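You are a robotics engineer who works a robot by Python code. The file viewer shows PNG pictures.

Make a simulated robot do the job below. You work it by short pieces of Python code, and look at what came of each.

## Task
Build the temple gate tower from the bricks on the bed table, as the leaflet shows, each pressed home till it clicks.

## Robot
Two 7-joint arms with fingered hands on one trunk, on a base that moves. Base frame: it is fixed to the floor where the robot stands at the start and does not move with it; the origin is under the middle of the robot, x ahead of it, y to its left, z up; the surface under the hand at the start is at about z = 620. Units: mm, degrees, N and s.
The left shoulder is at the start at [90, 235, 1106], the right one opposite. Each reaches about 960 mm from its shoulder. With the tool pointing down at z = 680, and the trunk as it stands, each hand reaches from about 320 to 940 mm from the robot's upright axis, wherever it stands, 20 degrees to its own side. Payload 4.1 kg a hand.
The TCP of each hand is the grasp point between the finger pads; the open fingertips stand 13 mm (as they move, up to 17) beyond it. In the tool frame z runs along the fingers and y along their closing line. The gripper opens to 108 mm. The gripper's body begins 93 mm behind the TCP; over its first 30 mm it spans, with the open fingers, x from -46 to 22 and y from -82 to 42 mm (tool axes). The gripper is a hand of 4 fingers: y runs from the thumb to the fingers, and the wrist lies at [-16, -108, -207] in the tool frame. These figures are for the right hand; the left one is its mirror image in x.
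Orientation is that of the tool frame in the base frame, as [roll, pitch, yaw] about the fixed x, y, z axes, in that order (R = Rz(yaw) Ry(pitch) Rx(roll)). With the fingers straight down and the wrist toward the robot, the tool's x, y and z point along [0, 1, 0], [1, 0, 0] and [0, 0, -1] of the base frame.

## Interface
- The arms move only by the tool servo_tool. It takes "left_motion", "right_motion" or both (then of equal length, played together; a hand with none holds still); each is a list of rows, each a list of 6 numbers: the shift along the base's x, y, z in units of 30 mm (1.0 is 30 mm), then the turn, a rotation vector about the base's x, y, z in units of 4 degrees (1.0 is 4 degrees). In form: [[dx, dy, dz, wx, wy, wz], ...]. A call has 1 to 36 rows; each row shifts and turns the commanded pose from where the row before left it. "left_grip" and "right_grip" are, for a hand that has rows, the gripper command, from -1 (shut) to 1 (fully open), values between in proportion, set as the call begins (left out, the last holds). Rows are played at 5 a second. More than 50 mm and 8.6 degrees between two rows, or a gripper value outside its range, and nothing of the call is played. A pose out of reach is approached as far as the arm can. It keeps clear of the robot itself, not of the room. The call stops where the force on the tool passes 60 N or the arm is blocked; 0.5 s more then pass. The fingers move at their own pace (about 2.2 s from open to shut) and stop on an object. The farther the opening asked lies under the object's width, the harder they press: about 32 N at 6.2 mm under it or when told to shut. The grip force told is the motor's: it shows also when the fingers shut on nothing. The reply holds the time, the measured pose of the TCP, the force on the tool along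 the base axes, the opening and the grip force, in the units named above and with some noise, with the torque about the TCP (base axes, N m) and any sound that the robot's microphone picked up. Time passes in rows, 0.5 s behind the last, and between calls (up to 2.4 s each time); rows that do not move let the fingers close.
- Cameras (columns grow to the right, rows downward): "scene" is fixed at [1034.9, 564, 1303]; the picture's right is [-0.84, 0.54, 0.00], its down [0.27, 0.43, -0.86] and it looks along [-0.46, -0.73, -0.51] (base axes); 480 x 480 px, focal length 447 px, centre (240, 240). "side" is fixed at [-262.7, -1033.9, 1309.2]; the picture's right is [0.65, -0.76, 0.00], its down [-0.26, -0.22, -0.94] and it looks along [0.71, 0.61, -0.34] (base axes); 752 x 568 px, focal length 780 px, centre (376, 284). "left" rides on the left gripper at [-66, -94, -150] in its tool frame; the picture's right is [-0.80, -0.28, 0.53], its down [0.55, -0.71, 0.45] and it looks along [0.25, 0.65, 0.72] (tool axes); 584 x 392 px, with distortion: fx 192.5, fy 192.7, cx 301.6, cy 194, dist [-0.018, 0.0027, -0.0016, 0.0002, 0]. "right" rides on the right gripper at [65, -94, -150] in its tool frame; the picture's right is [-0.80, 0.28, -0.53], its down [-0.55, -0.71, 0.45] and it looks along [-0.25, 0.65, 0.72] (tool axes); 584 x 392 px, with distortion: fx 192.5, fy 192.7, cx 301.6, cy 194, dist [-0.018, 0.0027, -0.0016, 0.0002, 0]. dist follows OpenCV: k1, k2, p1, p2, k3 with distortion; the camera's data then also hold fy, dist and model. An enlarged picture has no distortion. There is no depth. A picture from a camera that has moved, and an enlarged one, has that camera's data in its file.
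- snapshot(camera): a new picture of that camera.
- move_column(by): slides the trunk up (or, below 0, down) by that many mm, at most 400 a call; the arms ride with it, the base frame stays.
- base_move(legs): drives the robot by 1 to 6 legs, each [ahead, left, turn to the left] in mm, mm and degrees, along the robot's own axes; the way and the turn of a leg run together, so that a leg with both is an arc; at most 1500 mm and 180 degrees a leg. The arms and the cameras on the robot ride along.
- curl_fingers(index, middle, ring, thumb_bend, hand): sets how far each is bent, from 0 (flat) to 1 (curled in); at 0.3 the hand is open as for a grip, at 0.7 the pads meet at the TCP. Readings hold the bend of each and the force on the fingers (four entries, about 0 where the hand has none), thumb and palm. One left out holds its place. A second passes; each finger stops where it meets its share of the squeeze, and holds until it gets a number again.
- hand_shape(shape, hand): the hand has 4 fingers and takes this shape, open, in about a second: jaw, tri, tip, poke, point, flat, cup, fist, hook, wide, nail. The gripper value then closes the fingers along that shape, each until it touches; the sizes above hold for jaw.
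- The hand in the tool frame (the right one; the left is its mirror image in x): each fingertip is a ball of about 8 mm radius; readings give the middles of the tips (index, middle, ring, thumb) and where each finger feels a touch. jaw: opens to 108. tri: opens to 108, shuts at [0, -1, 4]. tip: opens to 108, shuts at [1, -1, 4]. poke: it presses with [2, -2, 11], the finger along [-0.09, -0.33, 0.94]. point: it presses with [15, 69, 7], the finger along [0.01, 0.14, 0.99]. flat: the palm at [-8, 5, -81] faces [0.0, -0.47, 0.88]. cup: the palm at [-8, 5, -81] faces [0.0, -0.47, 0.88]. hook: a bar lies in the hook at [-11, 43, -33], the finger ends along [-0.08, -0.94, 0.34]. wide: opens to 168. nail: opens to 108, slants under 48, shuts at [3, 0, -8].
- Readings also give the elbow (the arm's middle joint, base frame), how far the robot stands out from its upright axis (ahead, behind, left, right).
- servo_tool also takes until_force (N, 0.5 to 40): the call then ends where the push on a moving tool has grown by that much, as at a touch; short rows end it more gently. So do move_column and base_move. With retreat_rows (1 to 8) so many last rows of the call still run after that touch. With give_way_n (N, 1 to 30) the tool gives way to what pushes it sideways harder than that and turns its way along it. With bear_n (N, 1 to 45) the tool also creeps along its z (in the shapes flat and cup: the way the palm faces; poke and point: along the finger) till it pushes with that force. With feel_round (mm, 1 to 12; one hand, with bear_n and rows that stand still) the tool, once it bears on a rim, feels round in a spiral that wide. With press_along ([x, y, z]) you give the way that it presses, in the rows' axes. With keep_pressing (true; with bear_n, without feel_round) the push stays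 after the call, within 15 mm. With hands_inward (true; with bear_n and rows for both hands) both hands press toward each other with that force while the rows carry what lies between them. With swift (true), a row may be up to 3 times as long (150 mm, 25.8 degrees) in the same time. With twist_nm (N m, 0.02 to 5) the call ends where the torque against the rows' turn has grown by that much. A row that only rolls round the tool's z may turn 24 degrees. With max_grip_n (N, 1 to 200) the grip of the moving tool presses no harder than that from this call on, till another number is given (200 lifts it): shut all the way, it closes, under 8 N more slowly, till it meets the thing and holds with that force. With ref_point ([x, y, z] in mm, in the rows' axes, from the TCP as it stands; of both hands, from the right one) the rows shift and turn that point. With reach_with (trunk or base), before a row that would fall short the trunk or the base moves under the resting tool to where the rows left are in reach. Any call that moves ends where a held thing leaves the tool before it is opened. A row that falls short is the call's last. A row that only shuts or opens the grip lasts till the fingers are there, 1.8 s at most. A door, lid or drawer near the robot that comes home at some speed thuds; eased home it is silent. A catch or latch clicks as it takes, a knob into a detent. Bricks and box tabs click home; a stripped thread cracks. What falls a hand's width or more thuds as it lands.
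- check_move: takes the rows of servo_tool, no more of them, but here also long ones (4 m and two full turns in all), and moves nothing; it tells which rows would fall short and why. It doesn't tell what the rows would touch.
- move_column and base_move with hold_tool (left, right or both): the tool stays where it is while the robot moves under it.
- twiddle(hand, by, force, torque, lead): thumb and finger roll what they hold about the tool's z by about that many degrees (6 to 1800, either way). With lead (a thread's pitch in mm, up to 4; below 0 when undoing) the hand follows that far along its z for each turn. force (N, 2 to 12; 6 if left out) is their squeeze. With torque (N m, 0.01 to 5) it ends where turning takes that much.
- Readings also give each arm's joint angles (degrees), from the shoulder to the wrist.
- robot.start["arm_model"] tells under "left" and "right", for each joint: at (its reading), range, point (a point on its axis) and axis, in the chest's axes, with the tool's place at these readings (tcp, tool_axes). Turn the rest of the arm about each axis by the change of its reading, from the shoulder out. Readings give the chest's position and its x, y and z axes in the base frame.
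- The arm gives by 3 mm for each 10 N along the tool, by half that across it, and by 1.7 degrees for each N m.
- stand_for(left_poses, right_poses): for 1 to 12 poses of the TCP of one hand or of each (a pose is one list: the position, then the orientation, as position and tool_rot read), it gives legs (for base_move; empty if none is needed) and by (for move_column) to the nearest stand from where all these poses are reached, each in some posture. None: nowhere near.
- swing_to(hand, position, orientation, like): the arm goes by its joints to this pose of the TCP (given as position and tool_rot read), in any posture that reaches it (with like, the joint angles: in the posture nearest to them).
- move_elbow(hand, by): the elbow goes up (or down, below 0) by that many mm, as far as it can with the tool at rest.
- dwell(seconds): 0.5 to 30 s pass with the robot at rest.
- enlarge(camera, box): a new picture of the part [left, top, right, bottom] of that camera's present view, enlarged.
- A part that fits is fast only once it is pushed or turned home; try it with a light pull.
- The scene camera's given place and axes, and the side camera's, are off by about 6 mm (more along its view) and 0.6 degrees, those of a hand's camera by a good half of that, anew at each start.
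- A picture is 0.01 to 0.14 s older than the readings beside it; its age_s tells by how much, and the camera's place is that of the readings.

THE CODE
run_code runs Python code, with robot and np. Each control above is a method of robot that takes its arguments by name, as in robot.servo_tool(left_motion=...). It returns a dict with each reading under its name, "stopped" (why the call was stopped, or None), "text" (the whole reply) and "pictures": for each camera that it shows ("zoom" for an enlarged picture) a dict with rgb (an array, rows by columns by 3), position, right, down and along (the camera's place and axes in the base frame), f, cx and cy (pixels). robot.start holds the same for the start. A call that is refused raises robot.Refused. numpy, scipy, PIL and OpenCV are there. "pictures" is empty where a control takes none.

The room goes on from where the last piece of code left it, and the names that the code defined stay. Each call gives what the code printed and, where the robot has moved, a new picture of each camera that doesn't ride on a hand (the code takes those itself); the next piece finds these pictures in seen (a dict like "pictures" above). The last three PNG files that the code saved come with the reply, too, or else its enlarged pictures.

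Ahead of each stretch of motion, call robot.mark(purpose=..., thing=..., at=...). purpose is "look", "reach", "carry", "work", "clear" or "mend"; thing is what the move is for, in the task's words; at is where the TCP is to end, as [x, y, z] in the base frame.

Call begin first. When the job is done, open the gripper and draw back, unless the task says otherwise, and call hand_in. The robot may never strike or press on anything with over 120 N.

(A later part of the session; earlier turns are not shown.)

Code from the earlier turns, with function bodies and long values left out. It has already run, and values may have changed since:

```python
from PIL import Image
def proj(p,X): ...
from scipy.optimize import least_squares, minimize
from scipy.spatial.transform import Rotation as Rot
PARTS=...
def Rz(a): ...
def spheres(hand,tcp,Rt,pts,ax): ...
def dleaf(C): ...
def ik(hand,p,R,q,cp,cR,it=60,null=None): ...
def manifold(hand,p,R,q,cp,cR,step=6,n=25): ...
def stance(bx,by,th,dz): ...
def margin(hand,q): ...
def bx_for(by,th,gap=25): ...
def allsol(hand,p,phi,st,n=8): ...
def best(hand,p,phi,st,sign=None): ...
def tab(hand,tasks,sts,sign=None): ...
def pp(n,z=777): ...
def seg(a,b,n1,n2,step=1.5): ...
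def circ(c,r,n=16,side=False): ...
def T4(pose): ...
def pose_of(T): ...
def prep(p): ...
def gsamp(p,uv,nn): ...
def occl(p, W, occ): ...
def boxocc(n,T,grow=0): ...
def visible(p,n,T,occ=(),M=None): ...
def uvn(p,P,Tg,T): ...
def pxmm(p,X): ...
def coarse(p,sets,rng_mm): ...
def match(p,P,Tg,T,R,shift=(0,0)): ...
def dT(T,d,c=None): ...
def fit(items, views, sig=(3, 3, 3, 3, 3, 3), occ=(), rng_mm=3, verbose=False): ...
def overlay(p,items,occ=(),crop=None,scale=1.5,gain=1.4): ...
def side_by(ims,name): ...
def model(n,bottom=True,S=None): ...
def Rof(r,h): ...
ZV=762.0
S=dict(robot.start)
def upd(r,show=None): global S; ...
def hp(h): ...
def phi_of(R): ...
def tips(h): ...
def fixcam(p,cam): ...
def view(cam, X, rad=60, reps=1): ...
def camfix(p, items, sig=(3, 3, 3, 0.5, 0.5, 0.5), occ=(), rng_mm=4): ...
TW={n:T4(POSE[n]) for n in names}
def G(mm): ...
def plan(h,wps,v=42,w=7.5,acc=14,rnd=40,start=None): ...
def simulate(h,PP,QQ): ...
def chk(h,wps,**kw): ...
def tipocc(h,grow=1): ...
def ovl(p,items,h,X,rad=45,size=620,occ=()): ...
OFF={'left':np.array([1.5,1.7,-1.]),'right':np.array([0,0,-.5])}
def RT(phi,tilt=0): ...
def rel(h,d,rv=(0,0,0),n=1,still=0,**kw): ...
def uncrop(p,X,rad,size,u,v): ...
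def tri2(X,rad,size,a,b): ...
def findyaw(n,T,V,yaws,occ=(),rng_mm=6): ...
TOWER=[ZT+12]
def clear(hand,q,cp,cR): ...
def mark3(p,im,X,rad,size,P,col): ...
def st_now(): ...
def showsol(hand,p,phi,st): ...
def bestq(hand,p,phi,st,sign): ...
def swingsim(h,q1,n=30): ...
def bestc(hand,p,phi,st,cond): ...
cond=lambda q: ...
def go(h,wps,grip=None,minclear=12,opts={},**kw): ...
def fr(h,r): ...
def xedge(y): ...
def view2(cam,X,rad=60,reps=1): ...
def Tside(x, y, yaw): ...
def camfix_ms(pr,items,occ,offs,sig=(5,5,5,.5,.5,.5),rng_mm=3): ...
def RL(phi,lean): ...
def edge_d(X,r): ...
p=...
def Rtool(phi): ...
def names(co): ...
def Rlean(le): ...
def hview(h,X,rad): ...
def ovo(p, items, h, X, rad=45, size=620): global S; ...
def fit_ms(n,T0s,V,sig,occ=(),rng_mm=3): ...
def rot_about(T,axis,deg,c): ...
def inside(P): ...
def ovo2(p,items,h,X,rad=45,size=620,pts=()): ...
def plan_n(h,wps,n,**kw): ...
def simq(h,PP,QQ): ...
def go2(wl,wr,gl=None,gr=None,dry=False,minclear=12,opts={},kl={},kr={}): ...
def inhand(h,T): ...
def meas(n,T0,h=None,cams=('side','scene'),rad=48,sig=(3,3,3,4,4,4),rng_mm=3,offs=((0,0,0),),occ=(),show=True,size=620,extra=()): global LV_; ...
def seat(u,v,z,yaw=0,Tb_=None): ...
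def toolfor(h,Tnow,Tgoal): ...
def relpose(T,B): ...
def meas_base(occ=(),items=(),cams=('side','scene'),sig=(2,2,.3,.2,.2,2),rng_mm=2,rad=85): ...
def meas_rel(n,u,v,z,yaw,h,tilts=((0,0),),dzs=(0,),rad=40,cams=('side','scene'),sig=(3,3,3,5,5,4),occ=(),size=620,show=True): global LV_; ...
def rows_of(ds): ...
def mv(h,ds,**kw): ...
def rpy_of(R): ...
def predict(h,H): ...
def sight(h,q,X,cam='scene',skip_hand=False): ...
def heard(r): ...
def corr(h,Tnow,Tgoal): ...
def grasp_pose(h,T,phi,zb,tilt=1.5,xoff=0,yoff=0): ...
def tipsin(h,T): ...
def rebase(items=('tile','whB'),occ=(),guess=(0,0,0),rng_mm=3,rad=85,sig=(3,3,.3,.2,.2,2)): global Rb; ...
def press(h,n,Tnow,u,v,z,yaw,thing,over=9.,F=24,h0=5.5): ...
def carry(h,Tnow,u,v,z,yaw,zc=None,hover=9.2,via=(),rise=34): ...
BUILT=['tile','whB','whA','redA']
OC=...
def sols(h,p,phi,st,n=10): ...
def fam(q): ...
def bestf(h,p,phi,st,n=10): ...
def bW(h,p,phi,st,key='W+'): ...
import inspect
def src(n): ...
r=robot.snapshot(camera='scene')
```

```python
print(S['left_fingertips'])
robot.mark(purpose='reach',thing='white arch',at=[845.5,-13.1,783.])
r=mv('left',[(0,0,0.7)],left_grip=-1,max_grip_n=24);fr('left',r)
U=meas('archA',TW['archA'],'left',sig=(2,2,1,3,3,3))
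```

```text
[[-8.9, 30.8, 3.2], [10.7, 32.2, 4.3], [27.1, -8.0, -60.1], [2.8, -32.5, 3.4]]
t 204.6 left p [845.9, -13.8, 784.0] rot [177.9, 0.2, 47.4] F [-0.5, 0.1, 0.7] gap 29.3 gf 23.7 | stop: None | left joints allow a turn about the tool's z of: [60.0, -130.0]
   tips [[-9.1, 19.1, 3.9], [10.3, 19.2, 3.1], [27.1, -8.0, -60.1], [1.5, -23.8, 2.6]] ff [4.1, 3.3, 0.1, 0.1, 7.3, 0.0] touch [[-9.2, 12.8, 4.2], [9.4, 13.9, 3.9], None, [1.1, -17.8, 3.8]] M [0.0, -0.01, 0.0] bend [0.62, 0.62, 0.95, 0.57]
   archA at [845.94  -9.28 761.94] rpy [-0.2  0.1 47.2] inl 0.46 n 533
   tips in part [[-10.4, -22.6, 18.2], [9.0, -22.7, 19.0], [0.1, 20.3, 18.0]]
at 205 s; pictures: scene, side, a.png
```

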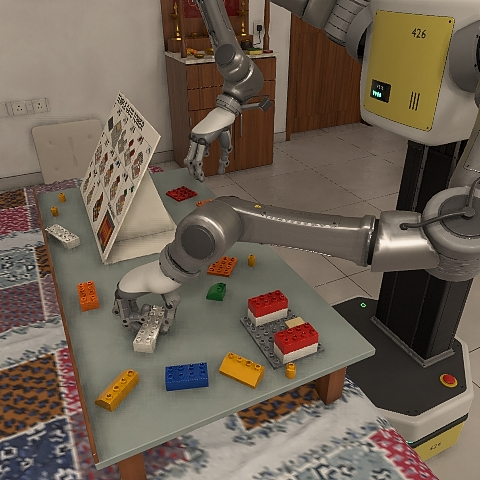

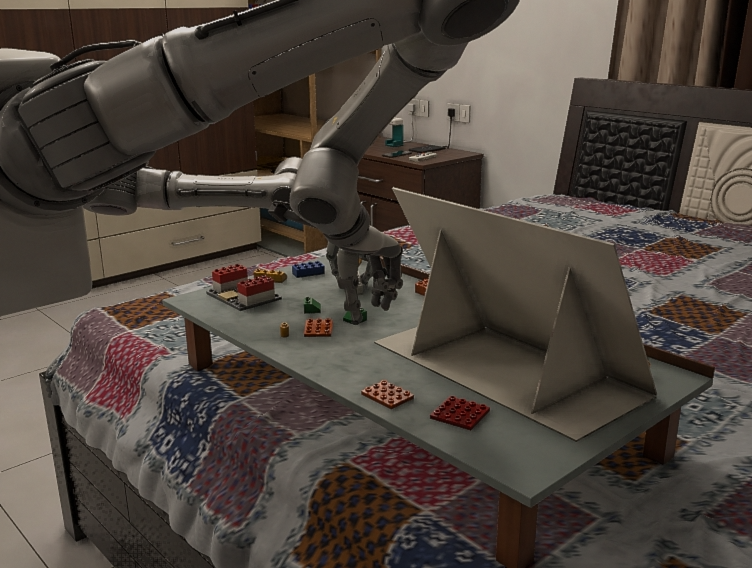

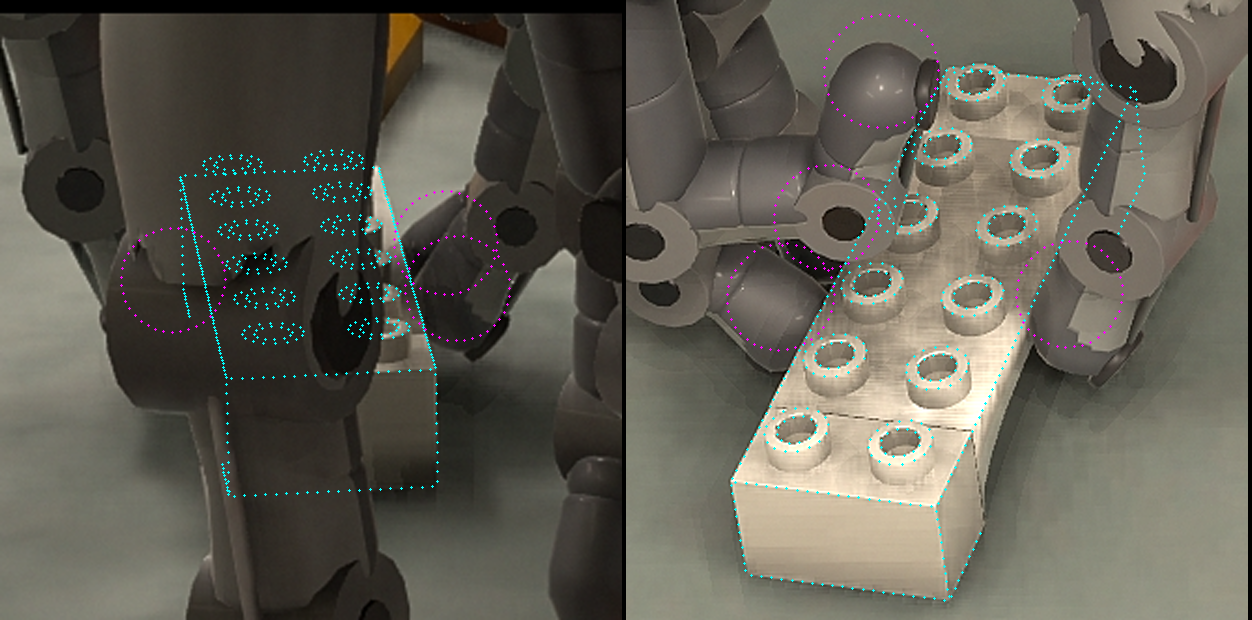

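```python
TA=U.copy();TA[2,3]=762.
wps,Pg=carry('left',TA,0,-16,44.8,0)
print(Pg)
robot.mark(purpose='carry',thing='white arch',at=[float(a) for a in Pg])
r=go('left',wps);fr('left',r)
U=meas_rel('archA',0,-16,44.8+9.2,0,'left',rad=62,occ=OC(),dzs=(0,-2,2))
```

```text
[681.98 114.07 838.04]
t 207.3 left p [680.1, 114.9, 837.9] rot [178.4, 0.1, 82.3] F [-0.2, 0.3, -0.8] gap 23.7 gf 23.7 | stop: None | left joints allow a turn about the tool's z of: [240.0, -50.0]
   err [ 1.88 -0.83  0.14] q [25.4, 54.2, -41.4, 126.4, 24.2, -78.8, 61.0] clear 149 sim 112
   tips [[-10.2, 17.7, 4.2], [10.3, 19.2, 3.1], [26.9, -3.7, -70.6], [0.7, -23.7, 2.7]] ff [12.4, 10.4, 0.1, 0.1, 22.8, 0.0] touch [[-10.3, 13.1, 3.9], [9.8, 14.0, 2.4], None, [1.4, -18.1, 2.1]] M [0.03, -0.01, -0.01] bend [0.62, 0.62, 1.0, 0.57]
   archA off seat (u,v,z,rx,ry,rz) [ 0.49 -2.03  0.55  0.01 -0.76 -1.12] inl 0.61 n 646
at 207 s; pictures: scene, side, a.png
```

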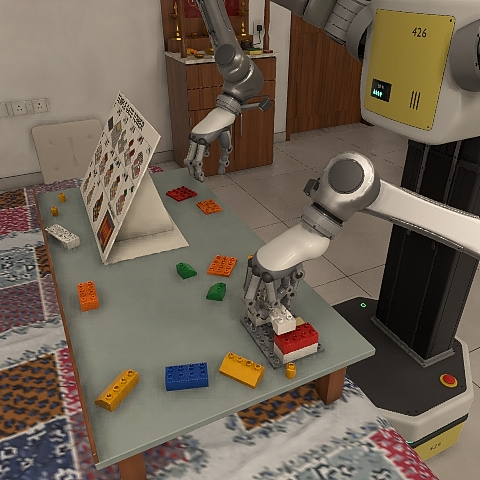

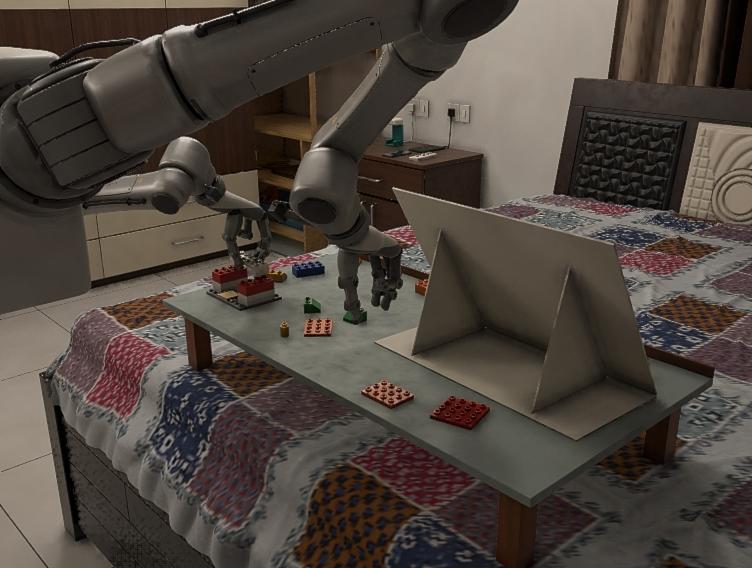

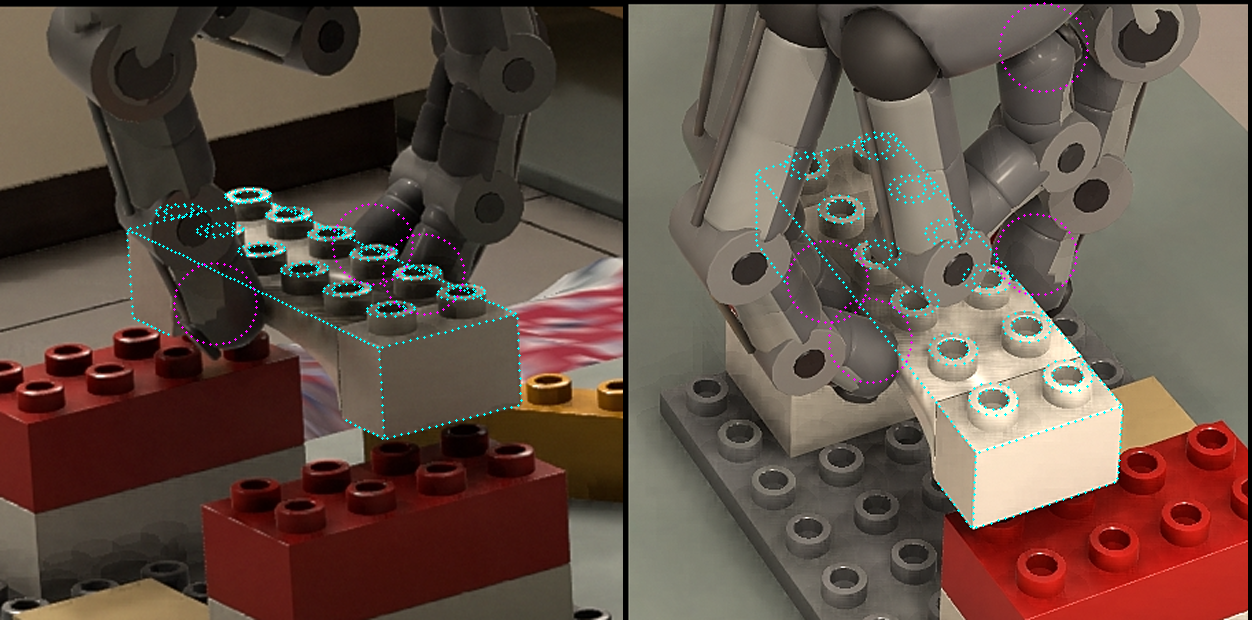

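```python
r=press('left','archA',U,0,-16,44.8,0,'white arch',over=11,F=22)
U=meas_rel('archA',0,-16,44.8,0,'left',rad=62,occ=OC(),dzs=(0,3))
```

```text
t 208.8 left p [679.8, 115.6, 821.4] rot [178.1, 0.7, 83.5] F [-0.6, 0.4, -2.4] gap 23.7 gf 23.9 | stop: None | left joints allow a turn about the tool's z of: [240.0, -50.0] heard: click
   tips [[-9.9, 16.3, 3.4], [8.6, 17.1, 2.6], [26.9, -3.7, -70.6], [0.7, -22.0, 2.3]] ff [2.0, 0.0, 0.1, 0.0, 2.3, 0.0] touch [[-9.7, 13.9, -2.6], None, None, [2.0, -16.9, -4.3]] M [0.0, -0.01, -0.01] bend [0.65, 0.64, 1.0, 0.58]
   ['heard: click']
   archA off seat (u,v,z,rx,ry,rz) [ 0.49  0.05 -3.49 -0.18 -0.26 -0.25] inl 0.24 n 332
at 209 s; pictures: scene, side, a.png
```

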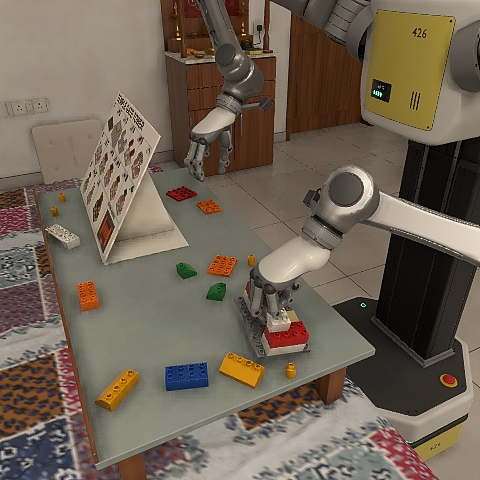

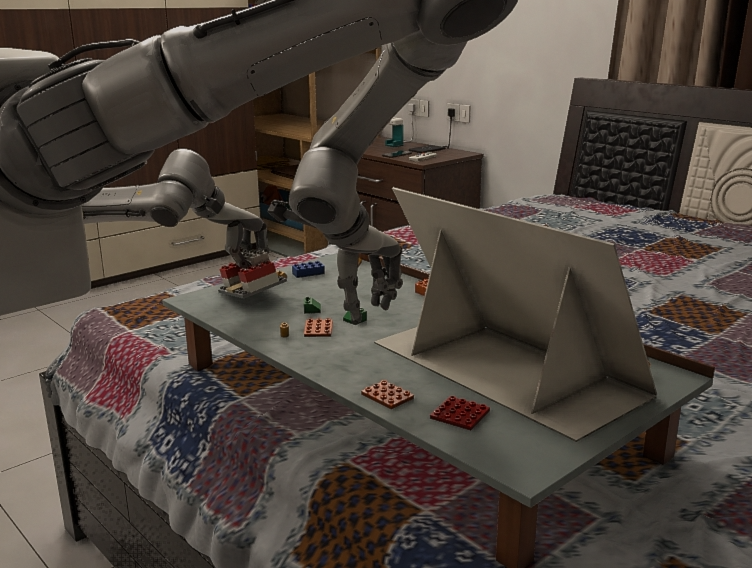

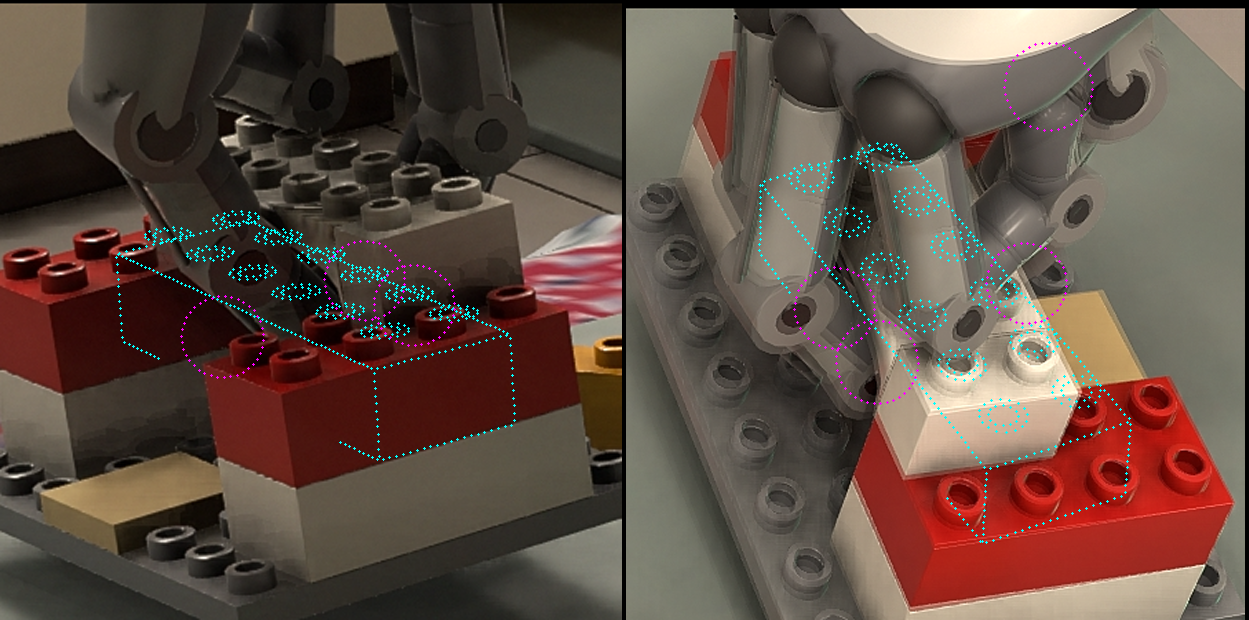

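```python
TW['archA']=seat(0,-16,44.8,0);BUILT.append('archA');TOWER[0]=ZV+68.2
REL={n:np.linalg.inv(TW['base'])@TW[n] for n in BUILT}
B_before=TW['base'].copy()
X=TW['base'][:3,3]+[0,0,45]
Vs=[view2(c_,X,100) for c_ in('side','scene')]
side_by([ovl(p,[('base',TW['base'])],None,X,100,700) for p in Vs],'a.png')
p=hview('left',X,90);Image.fromarray(p['rgb']).save('b.png')
r=robot.snapshot(camera='left');print(r['text'])
```

```text
Traceback (most recent call last):
  File "code156", line 7, in <module>
    p=hview('left',X,90);Image.fromarray(p['rgb']).save('b.png')
                         ~~~~~~~~~~~~~~~^^^^^^^^^^
TypeError: Cannot handle this data type: (1, 1, 3), <f4
at 210 s; pictures: a.png
```

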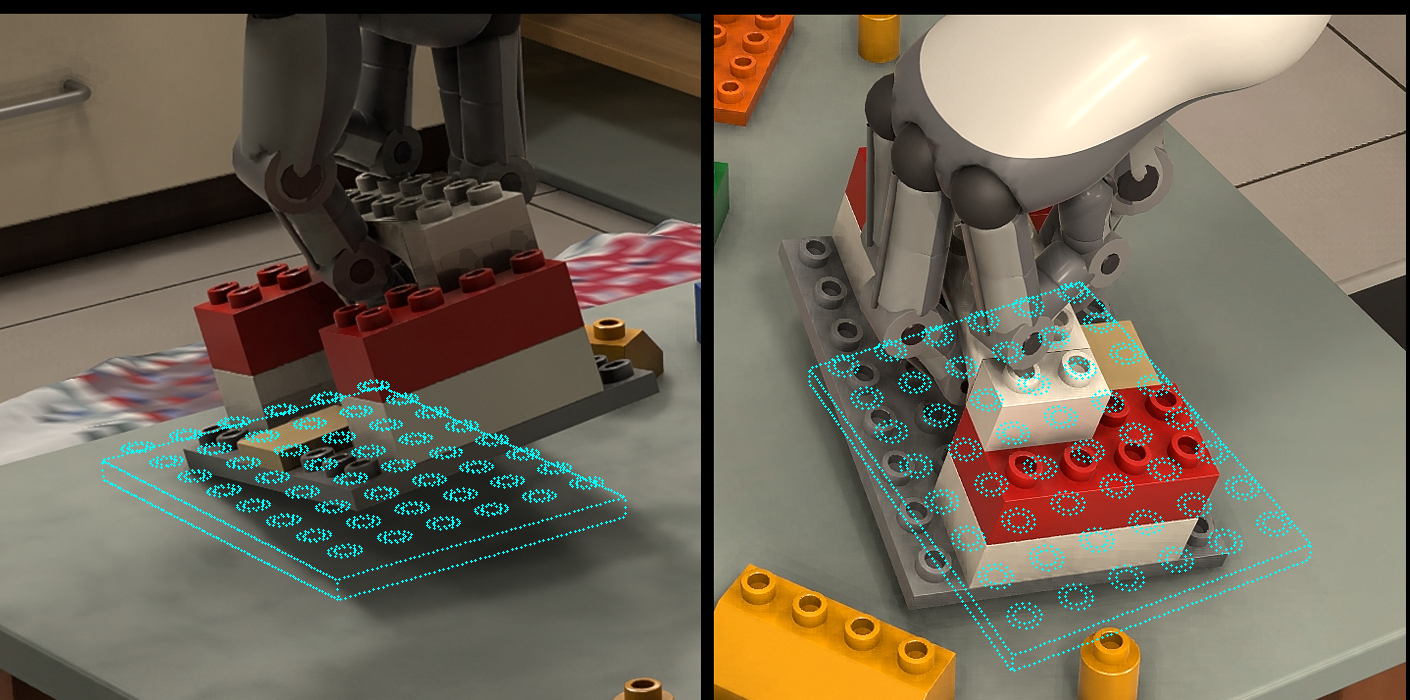

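```python
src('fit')
r=robot.snapshot(camera='left');print(r['text'])
```

```text
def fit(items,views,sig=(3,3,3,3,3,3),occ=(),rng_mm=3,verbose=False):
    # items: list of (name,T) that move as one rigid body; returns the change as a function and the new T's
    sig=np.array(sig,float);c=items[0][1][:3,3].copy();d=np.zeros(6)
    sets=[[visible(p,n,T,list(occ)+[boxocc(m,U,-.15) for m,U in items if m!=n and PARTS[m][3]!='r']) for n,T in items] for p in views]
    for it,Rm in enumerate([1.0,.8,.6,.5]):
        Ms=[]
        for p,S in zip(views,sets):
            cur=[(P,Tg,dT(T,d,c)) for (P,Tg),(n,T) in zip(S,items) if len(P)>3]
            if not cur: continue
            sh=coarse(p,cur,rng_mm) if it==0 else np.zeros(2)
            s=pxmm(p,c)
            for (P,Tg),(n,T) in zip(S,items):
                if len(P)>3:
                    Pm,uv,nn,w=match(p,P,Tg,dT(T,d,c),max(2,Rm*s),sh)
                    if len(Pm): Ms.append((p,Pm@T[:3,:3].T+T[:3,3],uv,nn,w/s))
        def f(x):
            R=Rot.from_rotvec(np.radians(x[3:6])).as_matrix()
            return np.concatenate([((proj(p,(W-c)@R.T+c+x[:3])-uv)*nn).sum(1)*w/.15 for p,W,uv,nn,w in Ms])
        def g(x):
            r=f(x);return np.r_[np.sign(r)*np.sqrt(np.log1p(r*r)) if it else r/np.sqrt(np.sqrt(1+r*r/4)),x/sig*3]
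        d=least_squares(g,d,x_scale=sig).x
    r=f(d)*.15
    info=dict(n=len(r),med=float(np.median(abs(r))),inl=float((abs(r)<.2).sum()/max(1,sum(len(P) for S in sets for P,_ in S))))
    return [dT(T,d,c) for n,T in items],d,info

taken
at 210 s; pictures: none, as the robot has not moved
```

```python
def asm(B): return [('base',B)]+[(n,B@REL[n]) for n in BUILT]
# rough corner points of the base from the last picture
def crop2px(p,X,rad,size,uv):
    u,v=proj(p,X)[0];s=rad*pxmm(p,X);x0,y0=int(u-s),int(v-s);sc=size/(int(v+s)-y0)
    return (np.array(uv,float)+.5)/sc-.5+[x0,y0]
obs=[(0,(-64,48,6.4),(352,492)),(0,(-64,-48,6.4),(657,370)),(0,(64,48,6.4),(186,452)),(1,(64,-48,6.4),(912-714,597)),(1,(-64,-48,6.4),(780-714,241)),(1,(64,48,6.4),(1227-714,554))]
def fres(x):
    B=dT(B_before,x,B_before[:3,3]);o=[]
    for i,L,uv in obs:
        o+=list((proj(Vs[i],B[:3,:3]@L+B[:3,3])[0]-crop2px(Vs[i],X,100,700,uv))/pxmm(Vs[i],X))
    return np.array(o)
s_=least_squares(fres,np.zeros(6));print(s_.x.round(1),s_.fun.round(1))
B=dT(B_before,s_.x,B_before[:3,3])
Ts,d,info=fit(asm(B),Vs,sig=(3,3,3,3,3,3),occ=tipocc('left'));Bh=Ts[0];print(d.round(2),info)
print('rel to old',relpose(Bh,B_before))
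cor=np.array([[a,b,0] for a in(-64,64) for b in(-48,48)])
print((cor@Bh[:3,:3].T+Bh[:3,3]).round(1))
side_by([ovo(p,list(zip(['base']+BUILT,Ts)),'left',X,100,700) for p in Vs],'a.png')
print({k:r[k] for k in r if k.startswith('left')})
```

```text
[ 13.2 -14.7  19.6 -13.7  -6.6  -7.8] [ 0.8 -0.2  0.9  0.5  0.8 -0.4  0.3  0.2  1.2 -0.8  1.1  0.7]
[-1.44  1.29  0.85  0.25  0.13  0.38] {'n': 3129, 'med': 0.08548484508743495, 'inl': 0.6144776528653688}
rel to old [-11.68 -13.45  20.49  -9.15  11.78  -8.36]
[[704.7  34.1 803. ]
 [612.8  57.5 788.1]
 [739.7 154.4 777. ]
 [647.8 177.9 762. ]]
{}
at 210 s; pictures: a.png
```

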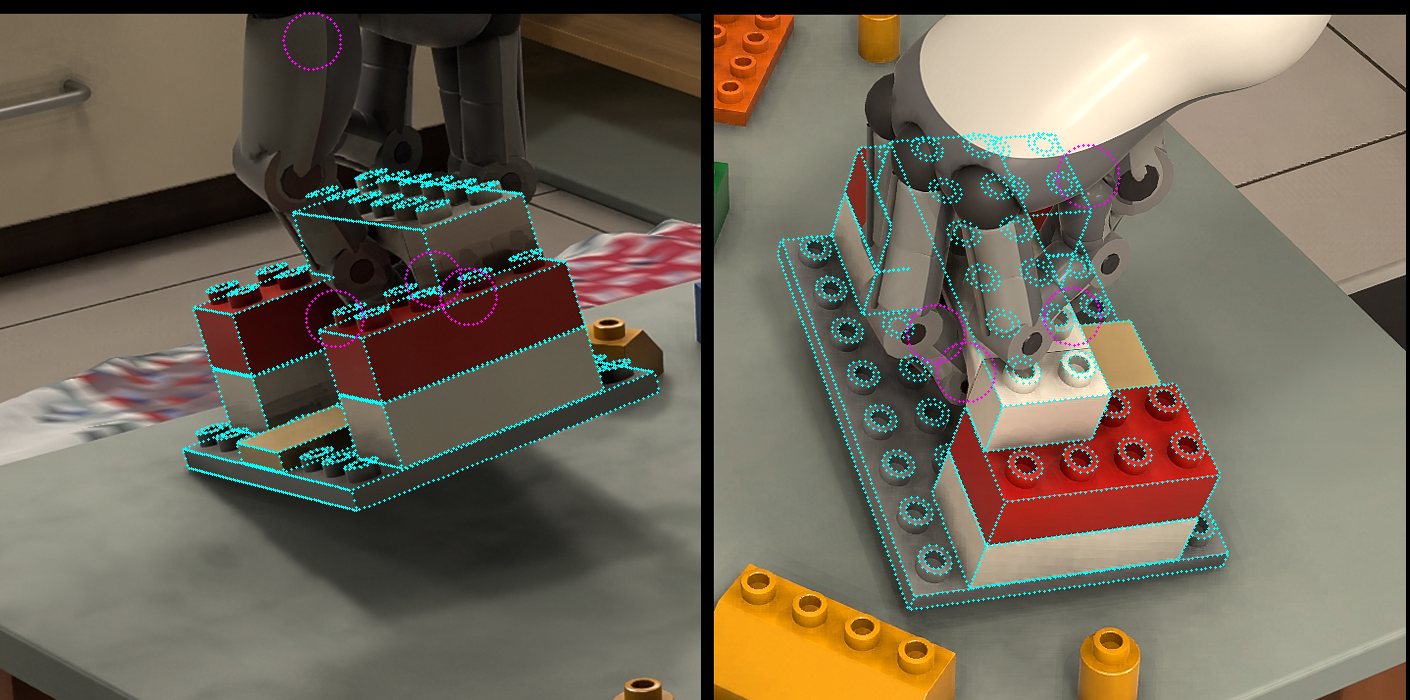

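```python
r=upd(robot.dwell(seconds=0.5),'left');fr('left',r)
Vs=[view2(c_,X,100) for c_ in('side','scene')]
Ts,d,info=fit(asm(Bh),Vs,sig=(3,3,3,3,3,3),occ=tipocc('left'));Bh=Ts[0];print(d.round(2),info)
print('tips in base frame',((tips('left')+OFF['left']-Bh[:3,3])@Bh[:3,:3]).round(1))
p=hview('left',X,90);Image.fromarray(p['rgb'].clip(0,255).astype(np.uint8)).save('b.png')
print(p['rgb'].shape)
```

```text
t 210.1 left p [679.1, 115.9, 816.8] rot [178.2, 0.7, 83.4] F [-0.1, -0.4, -0.3] gap 6.9 gf 23.4 | stop: None | 
   tips [[-8.5, 5.2, 2.7], [10.6, -0.2, 0.1], [26.9, -3.7, -70.6], [-2.0, -4.8, 0.1]] ff [13.2, 2.8, 3.6, 0.1, 15.2, 0.0] touch [[-9.5, 17.9, -30.9], [14.3, 22.8, -24.9], [27.0, 16.6, -32.6], [-1.6, -12.0, -27.7]] M [0.05, 0.01, -0.01] bend [0.71, 0.73, 1.0, 0.67]
[-0.4   0.85  2.3  -0.62  0.27 -1.43] {'n': 2584, 'med': 0.16901543942647457, 'inl': 0.4062853907134768}
tips in base frame [[ -2.3 -12.8  27.4]
 [ 14.5  -4.8  34.8]
 [ 14.8  -7.3 107.4]
 [  1.6  -2.2  32.3]]
(1458, 1344, 3)
at 210 s; pictures: scene, side, b.png
```

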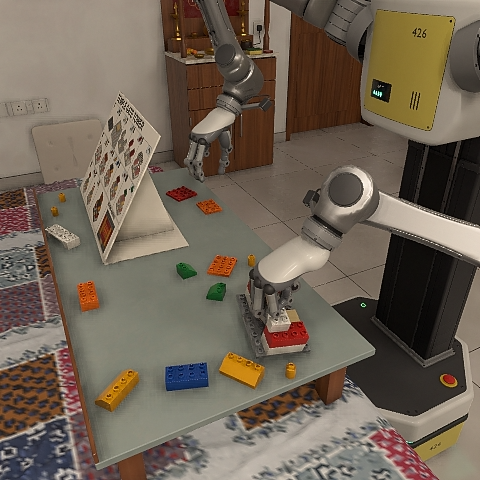

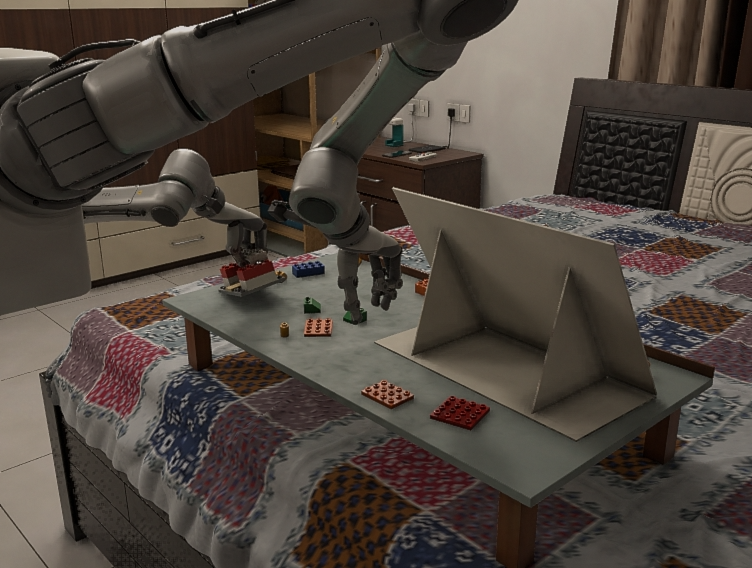

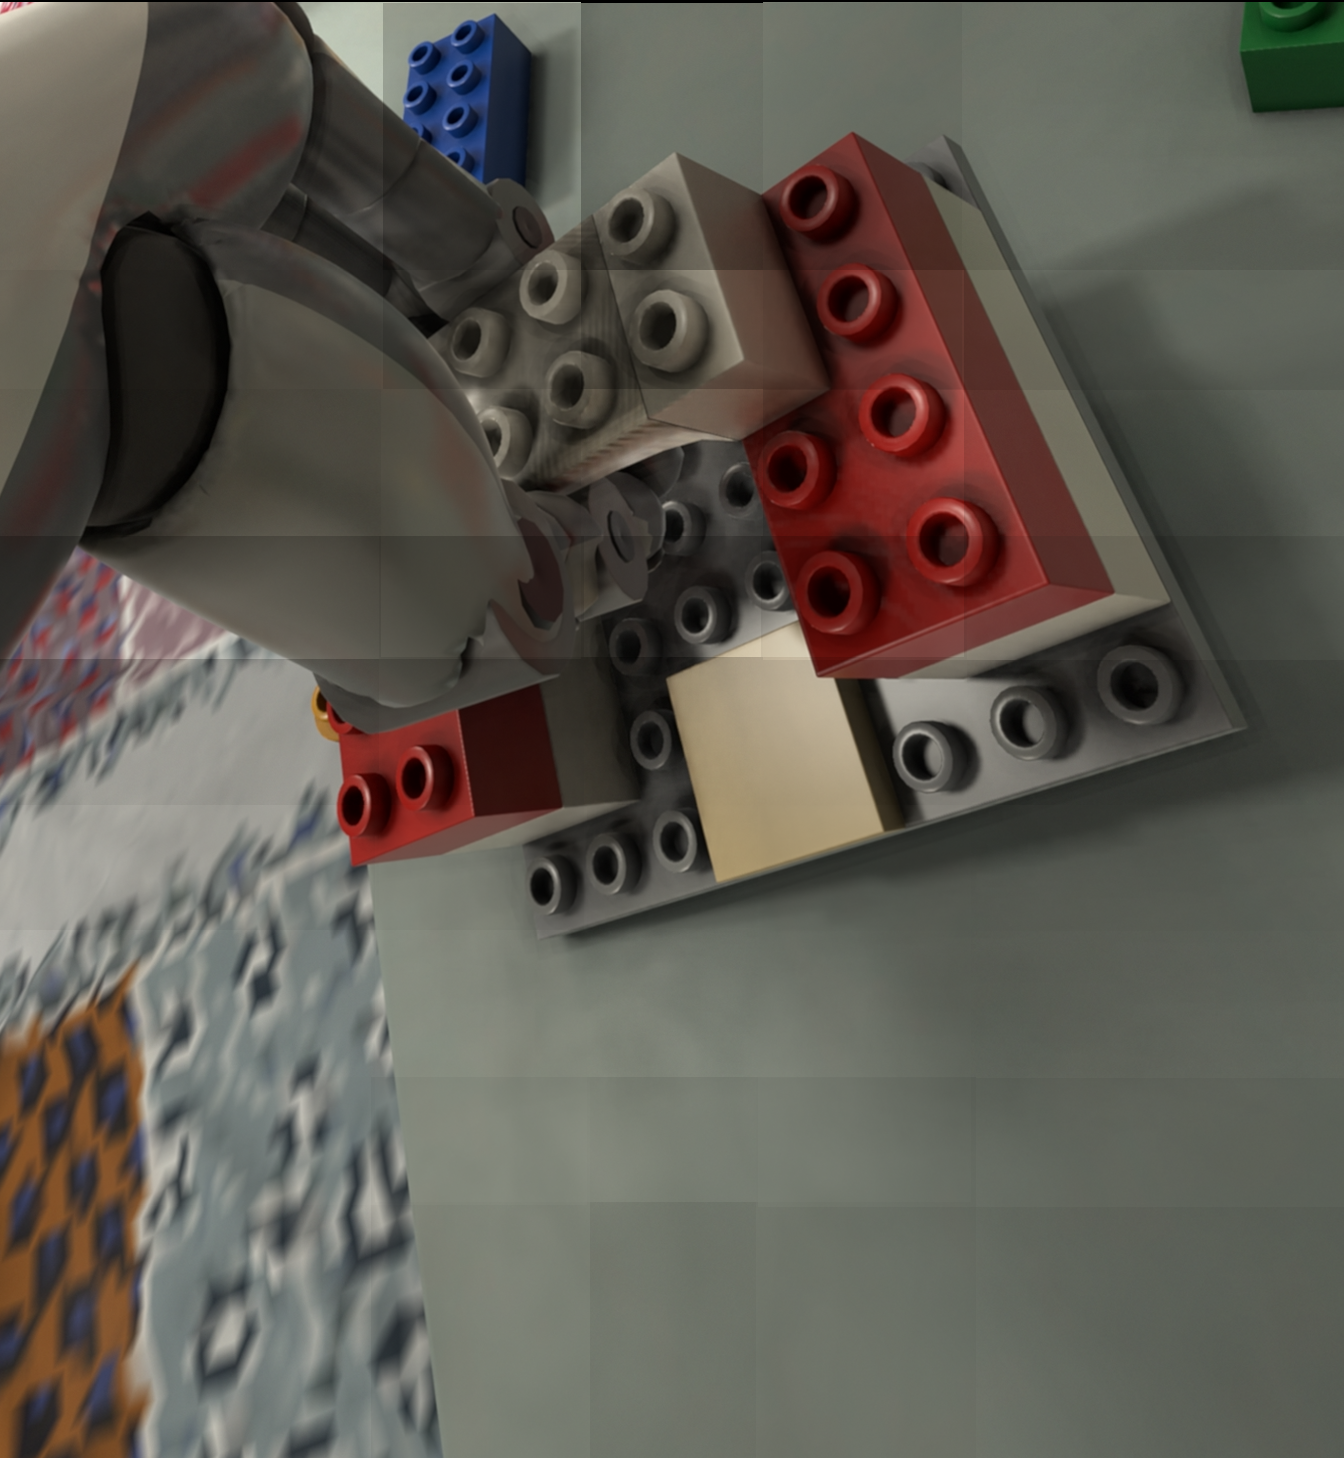

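```python
Vs=[view2(c_,X,100) for c_ in('side','scene')]
best=None
for k in range(6):
    x0=np.zeros(6) if k==0 else np.r_[np.random.randn(3)*1.5,np.random.randn(3)*1.5]
    Bq=dT(Bh,x0,Bh[:3,3]+[0,0,50])
    for it in range(2):
        Ts,d,info=fit(asm(Bq),Vs,sig=(4,4,4,4,4,4),occ=tipocc('left'));Bq=Ts[0]
    print(relpose(Bq,B_before),round(info['inl'],2))
    if best is None or info['inl']>best[0]: best=(info['inl'],Bq,Ts)
Bh=best[1]
print((cor@Bh[:3,:3].T+Bh[:3,3]).round(1))
side_by([ovo(p,list(zip(['base']+BUILT,best[2])),'left',X,100,700) for p in Vs],'a.png')
Pg,Rg=toolfor('left',Bh,B_before);print(Pg,rpy_of(Rg),corr('left',Bh,B_before))
chk('left',[(Pg,Rg)],v=6,w=3)
```

```text
[-12.5  -12.27  22.21  -9.05  13.5   -9.68] 0.61
[-12.24 -12.36  22.33  -9.05  13.32  -9.72] 0.55
[-10.37 -13.13  23.12  -9.07  11.97  -9.87] 0.37
[-12.5  -12.27  22.21  -9.05  13.5   -9.68] 0.61
[-15.65 -11.74  21.11 -10.08  16.06  -9.05] 0.29
[-12.5  -12.27  22.21  -9.05  13.5   -9.68] 0.61
[[702.   33.4 806.5]
 [610.5  58.5 791.8]
 [739.5 152.1 776.7]
 [648.  177.2 762. ]]
[670.79 122.28 796.05] [-175.24707996919778, -14.144634277423222, 91.23520510151666] [ -8.31   6.38 -20.75  15.13   5.83   8.55]
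7 rows {'clear': 90, 'margin': 18, 'ok': True, 'other': 280, 'q': array([ 32.,  47., -51., 119.,  19., -97.,  65.])}
every row is in reach
left fingertips at the last pose, as now bent (base frame): [[676.0, 115.0, 790.0], [670.0, 133.0, 798.0], [672.0, 131.0, 871.0], [666.0, 120.0, 796.0]]
at 210 s; pictures: scene, side, a.png
```

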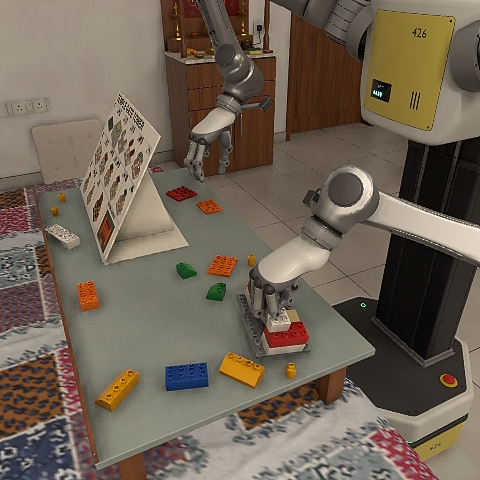

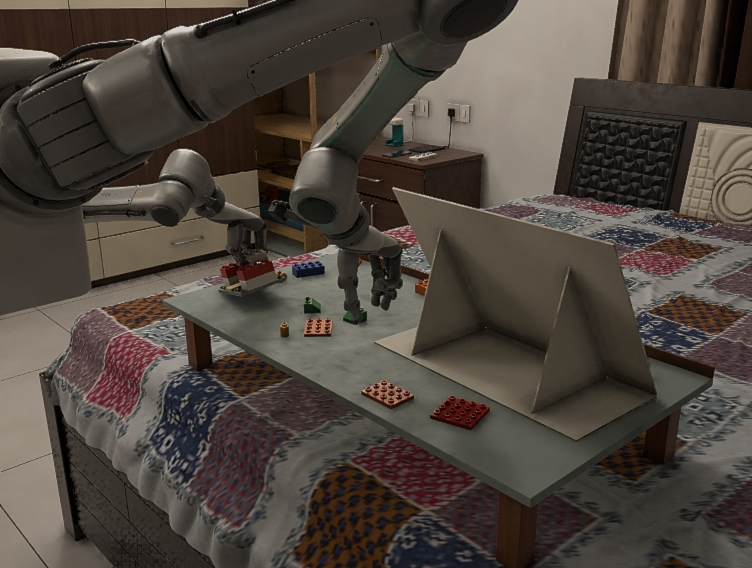

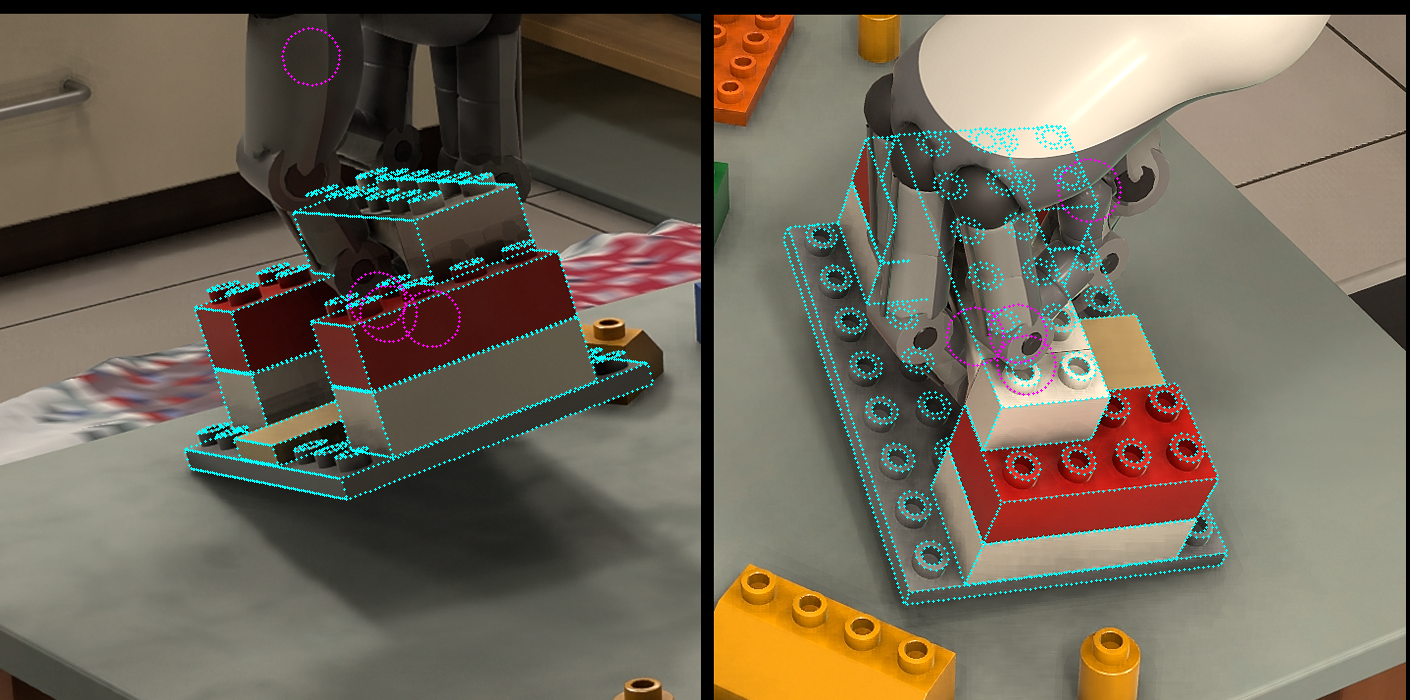

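```python
robot.mark(purpose='mend',thing='tower (set it flat on the table again)',at=[float(a) for a in Pg])
r=go('left',[(Pg+[0,0,.5],Rg)],v=6,w=3,opts=dict(until_force=6));fr('left',r)
Vs=[view2(c_,X,100) for c_ in('side','scene')]
def fitasm(B0,Vs,h,n=6,sd=1.5):
    best=None
    for k in range(n):
        x0=np.zeros(6) if k==0 else np.r_[np.random.randn(3)*sd,np.random.randn(3)*sd]
        Bq=dT(B0,x0,B0[:3,3]+[0,0,40])
        for it in range(2):
            Ts,d,info=fit(asm(Bq),Vs,sig=(4,4,4,4,4,4),occ=tipocc(h) if h else ());Bq=Ts[0]
        if best is None or info['inl']>best[0]: best=(info['inl'],Bq,Ts)
        if best[0]>.58: break
    return best
best=fitasm(B_before,Vs,'left');Bh=best[1];print(relpose(Bh,B_before),best[0]);print((cor@Bh[:3,:3].T+Bh[:3,3]).round(1))
side_by([ovo(p,list(zip(['base']+BUILT,best[2])),'left',X,100,700) for p in Vs],'a.png')
```

```text
t 212.0 left p [670.5, 121.5, 798.7] rot [-175.8, -14.3, 91.5] F [0.7, -0.1, 2.3] gap 3.5 gf 24.2 | stop: None | left joints allow a turn about the tool's z of: [250.0, -30.0]
   err [ 0.29  0.78 -2.15] q [31.4, 46.9, -51.1, 120.5, 18.0, -98.3, 65.5] clear 93 sim 90
   tips [[-9.4, 4.0, 4.0], [12.0, -1.6, 0.7], [26.1, -3.9, -71.1], [-2.0, -4.8, 0.1]] ff [9.4, 22.8, 30.0, 0.1, 15.6, 0.0] touch [[-10.3, 17.4, -34.7], [18.2, 21.6, -22.3], [28.1, 17.6, -33.5], [-2.0, -13.7, -29.5]] M [0.18, -0.12, -0.04] bend [0.71, 0.73, 1.0, 0.68]
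[-3.44  3.46  3.23 -0.15  1.7  -1.39] 0.2660351826792963
[[697.8  45.6 767.3]
 [603.   61.  767. ]
 [718.3 171.9 763.5]
 [623.5 187.3 763.3]]
at 212 s; pictures: scene, side, a.png
```

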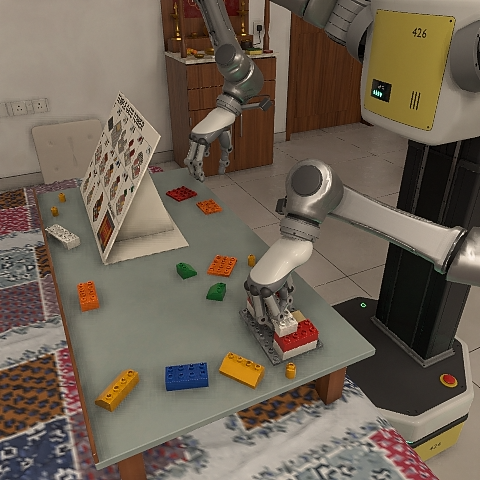

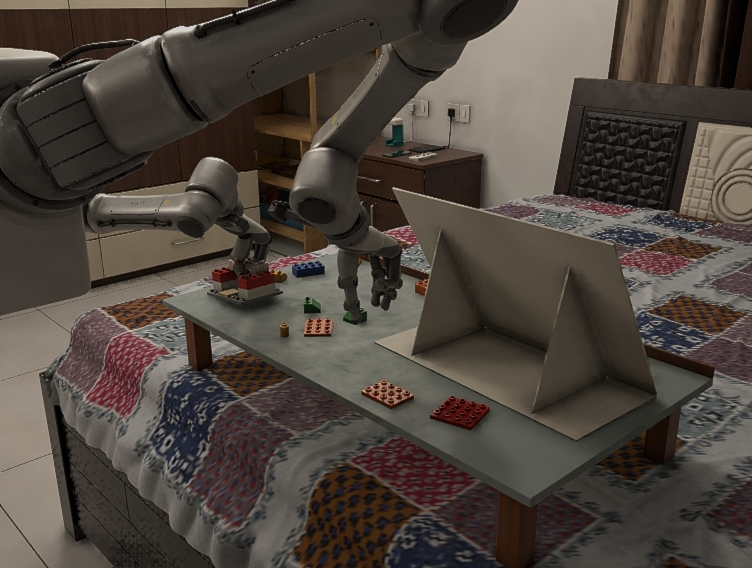

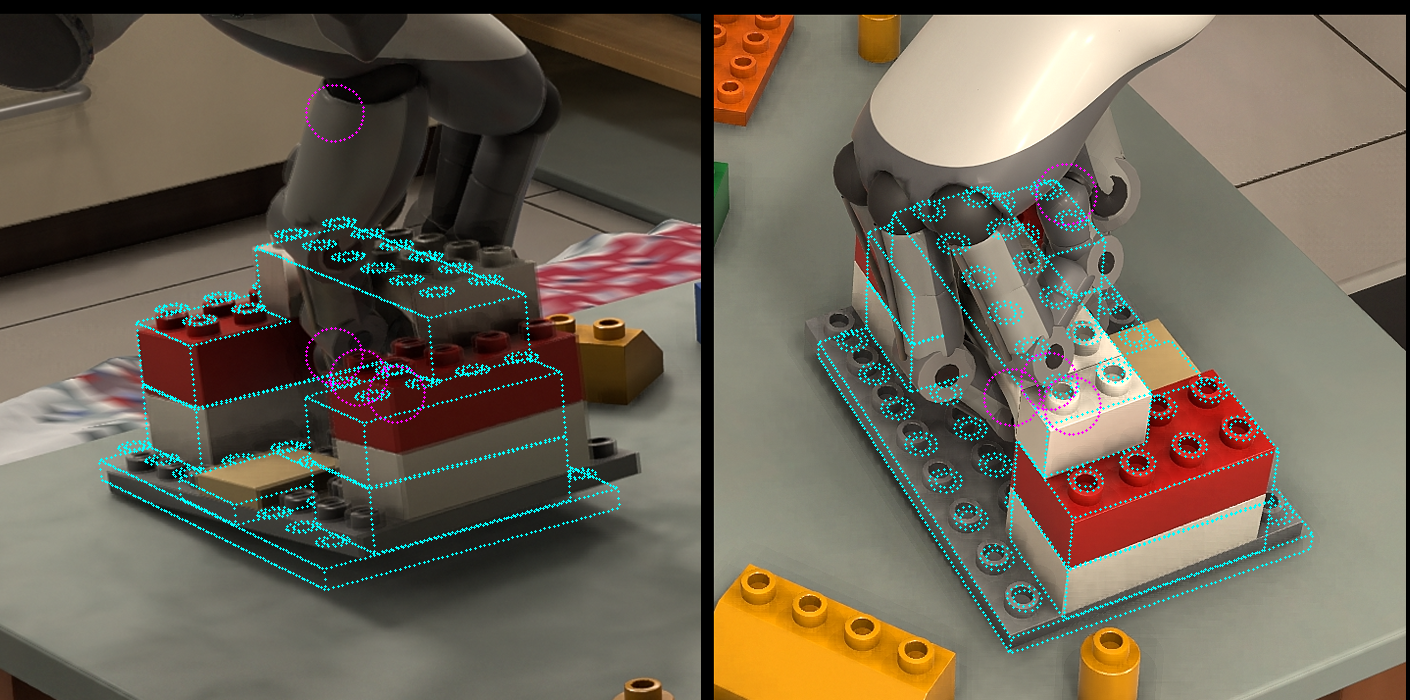

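```python
Vs=[view2(c_,X,100) for c_ in('side','scene')]
B0=B_before@np.block([[Rot.from_euler('xyz',[-3,5,0],degrees=True).as_matrix(),np.array([[-6],[-3],[8.]])],[np.zeros((1,3)),np.ones((1,1))]])
best=fitasm(B0,Vs,'left',n=10,sd=2);Bh=best[1];print(relpose(Bh,B_before),best[0]);print((cor@Bh[:3,:3].T+Bh[:3,3]).round(1))
side_by([ovo(p,list(zip(['base']+BUILT,best[2])),'left',X,100,700) for p in Vs],'a.png')
print('tips in base frame',((tips('left')+OFF['left']-Bh[:3,3])@Bh[:3,:3]).round(1))
```

```text
[-7.33  1.91  7.41  0.53  6.29  0.77] 0.6351826792963464
[[701.4  43.3 776. ]
 [606.2  55.2 776.9]
 [717.1 169.5 762. ]
 [621.8 181.4 762.9]]
tips in base frame [[  1.8 -13.7  22.6]
 [ 19.5  -5.4  33.4]
 [  8.   -8.3 105.7]
 [  5.8  -4.4  29.2]]
at 212 s; pictures: a.png
```

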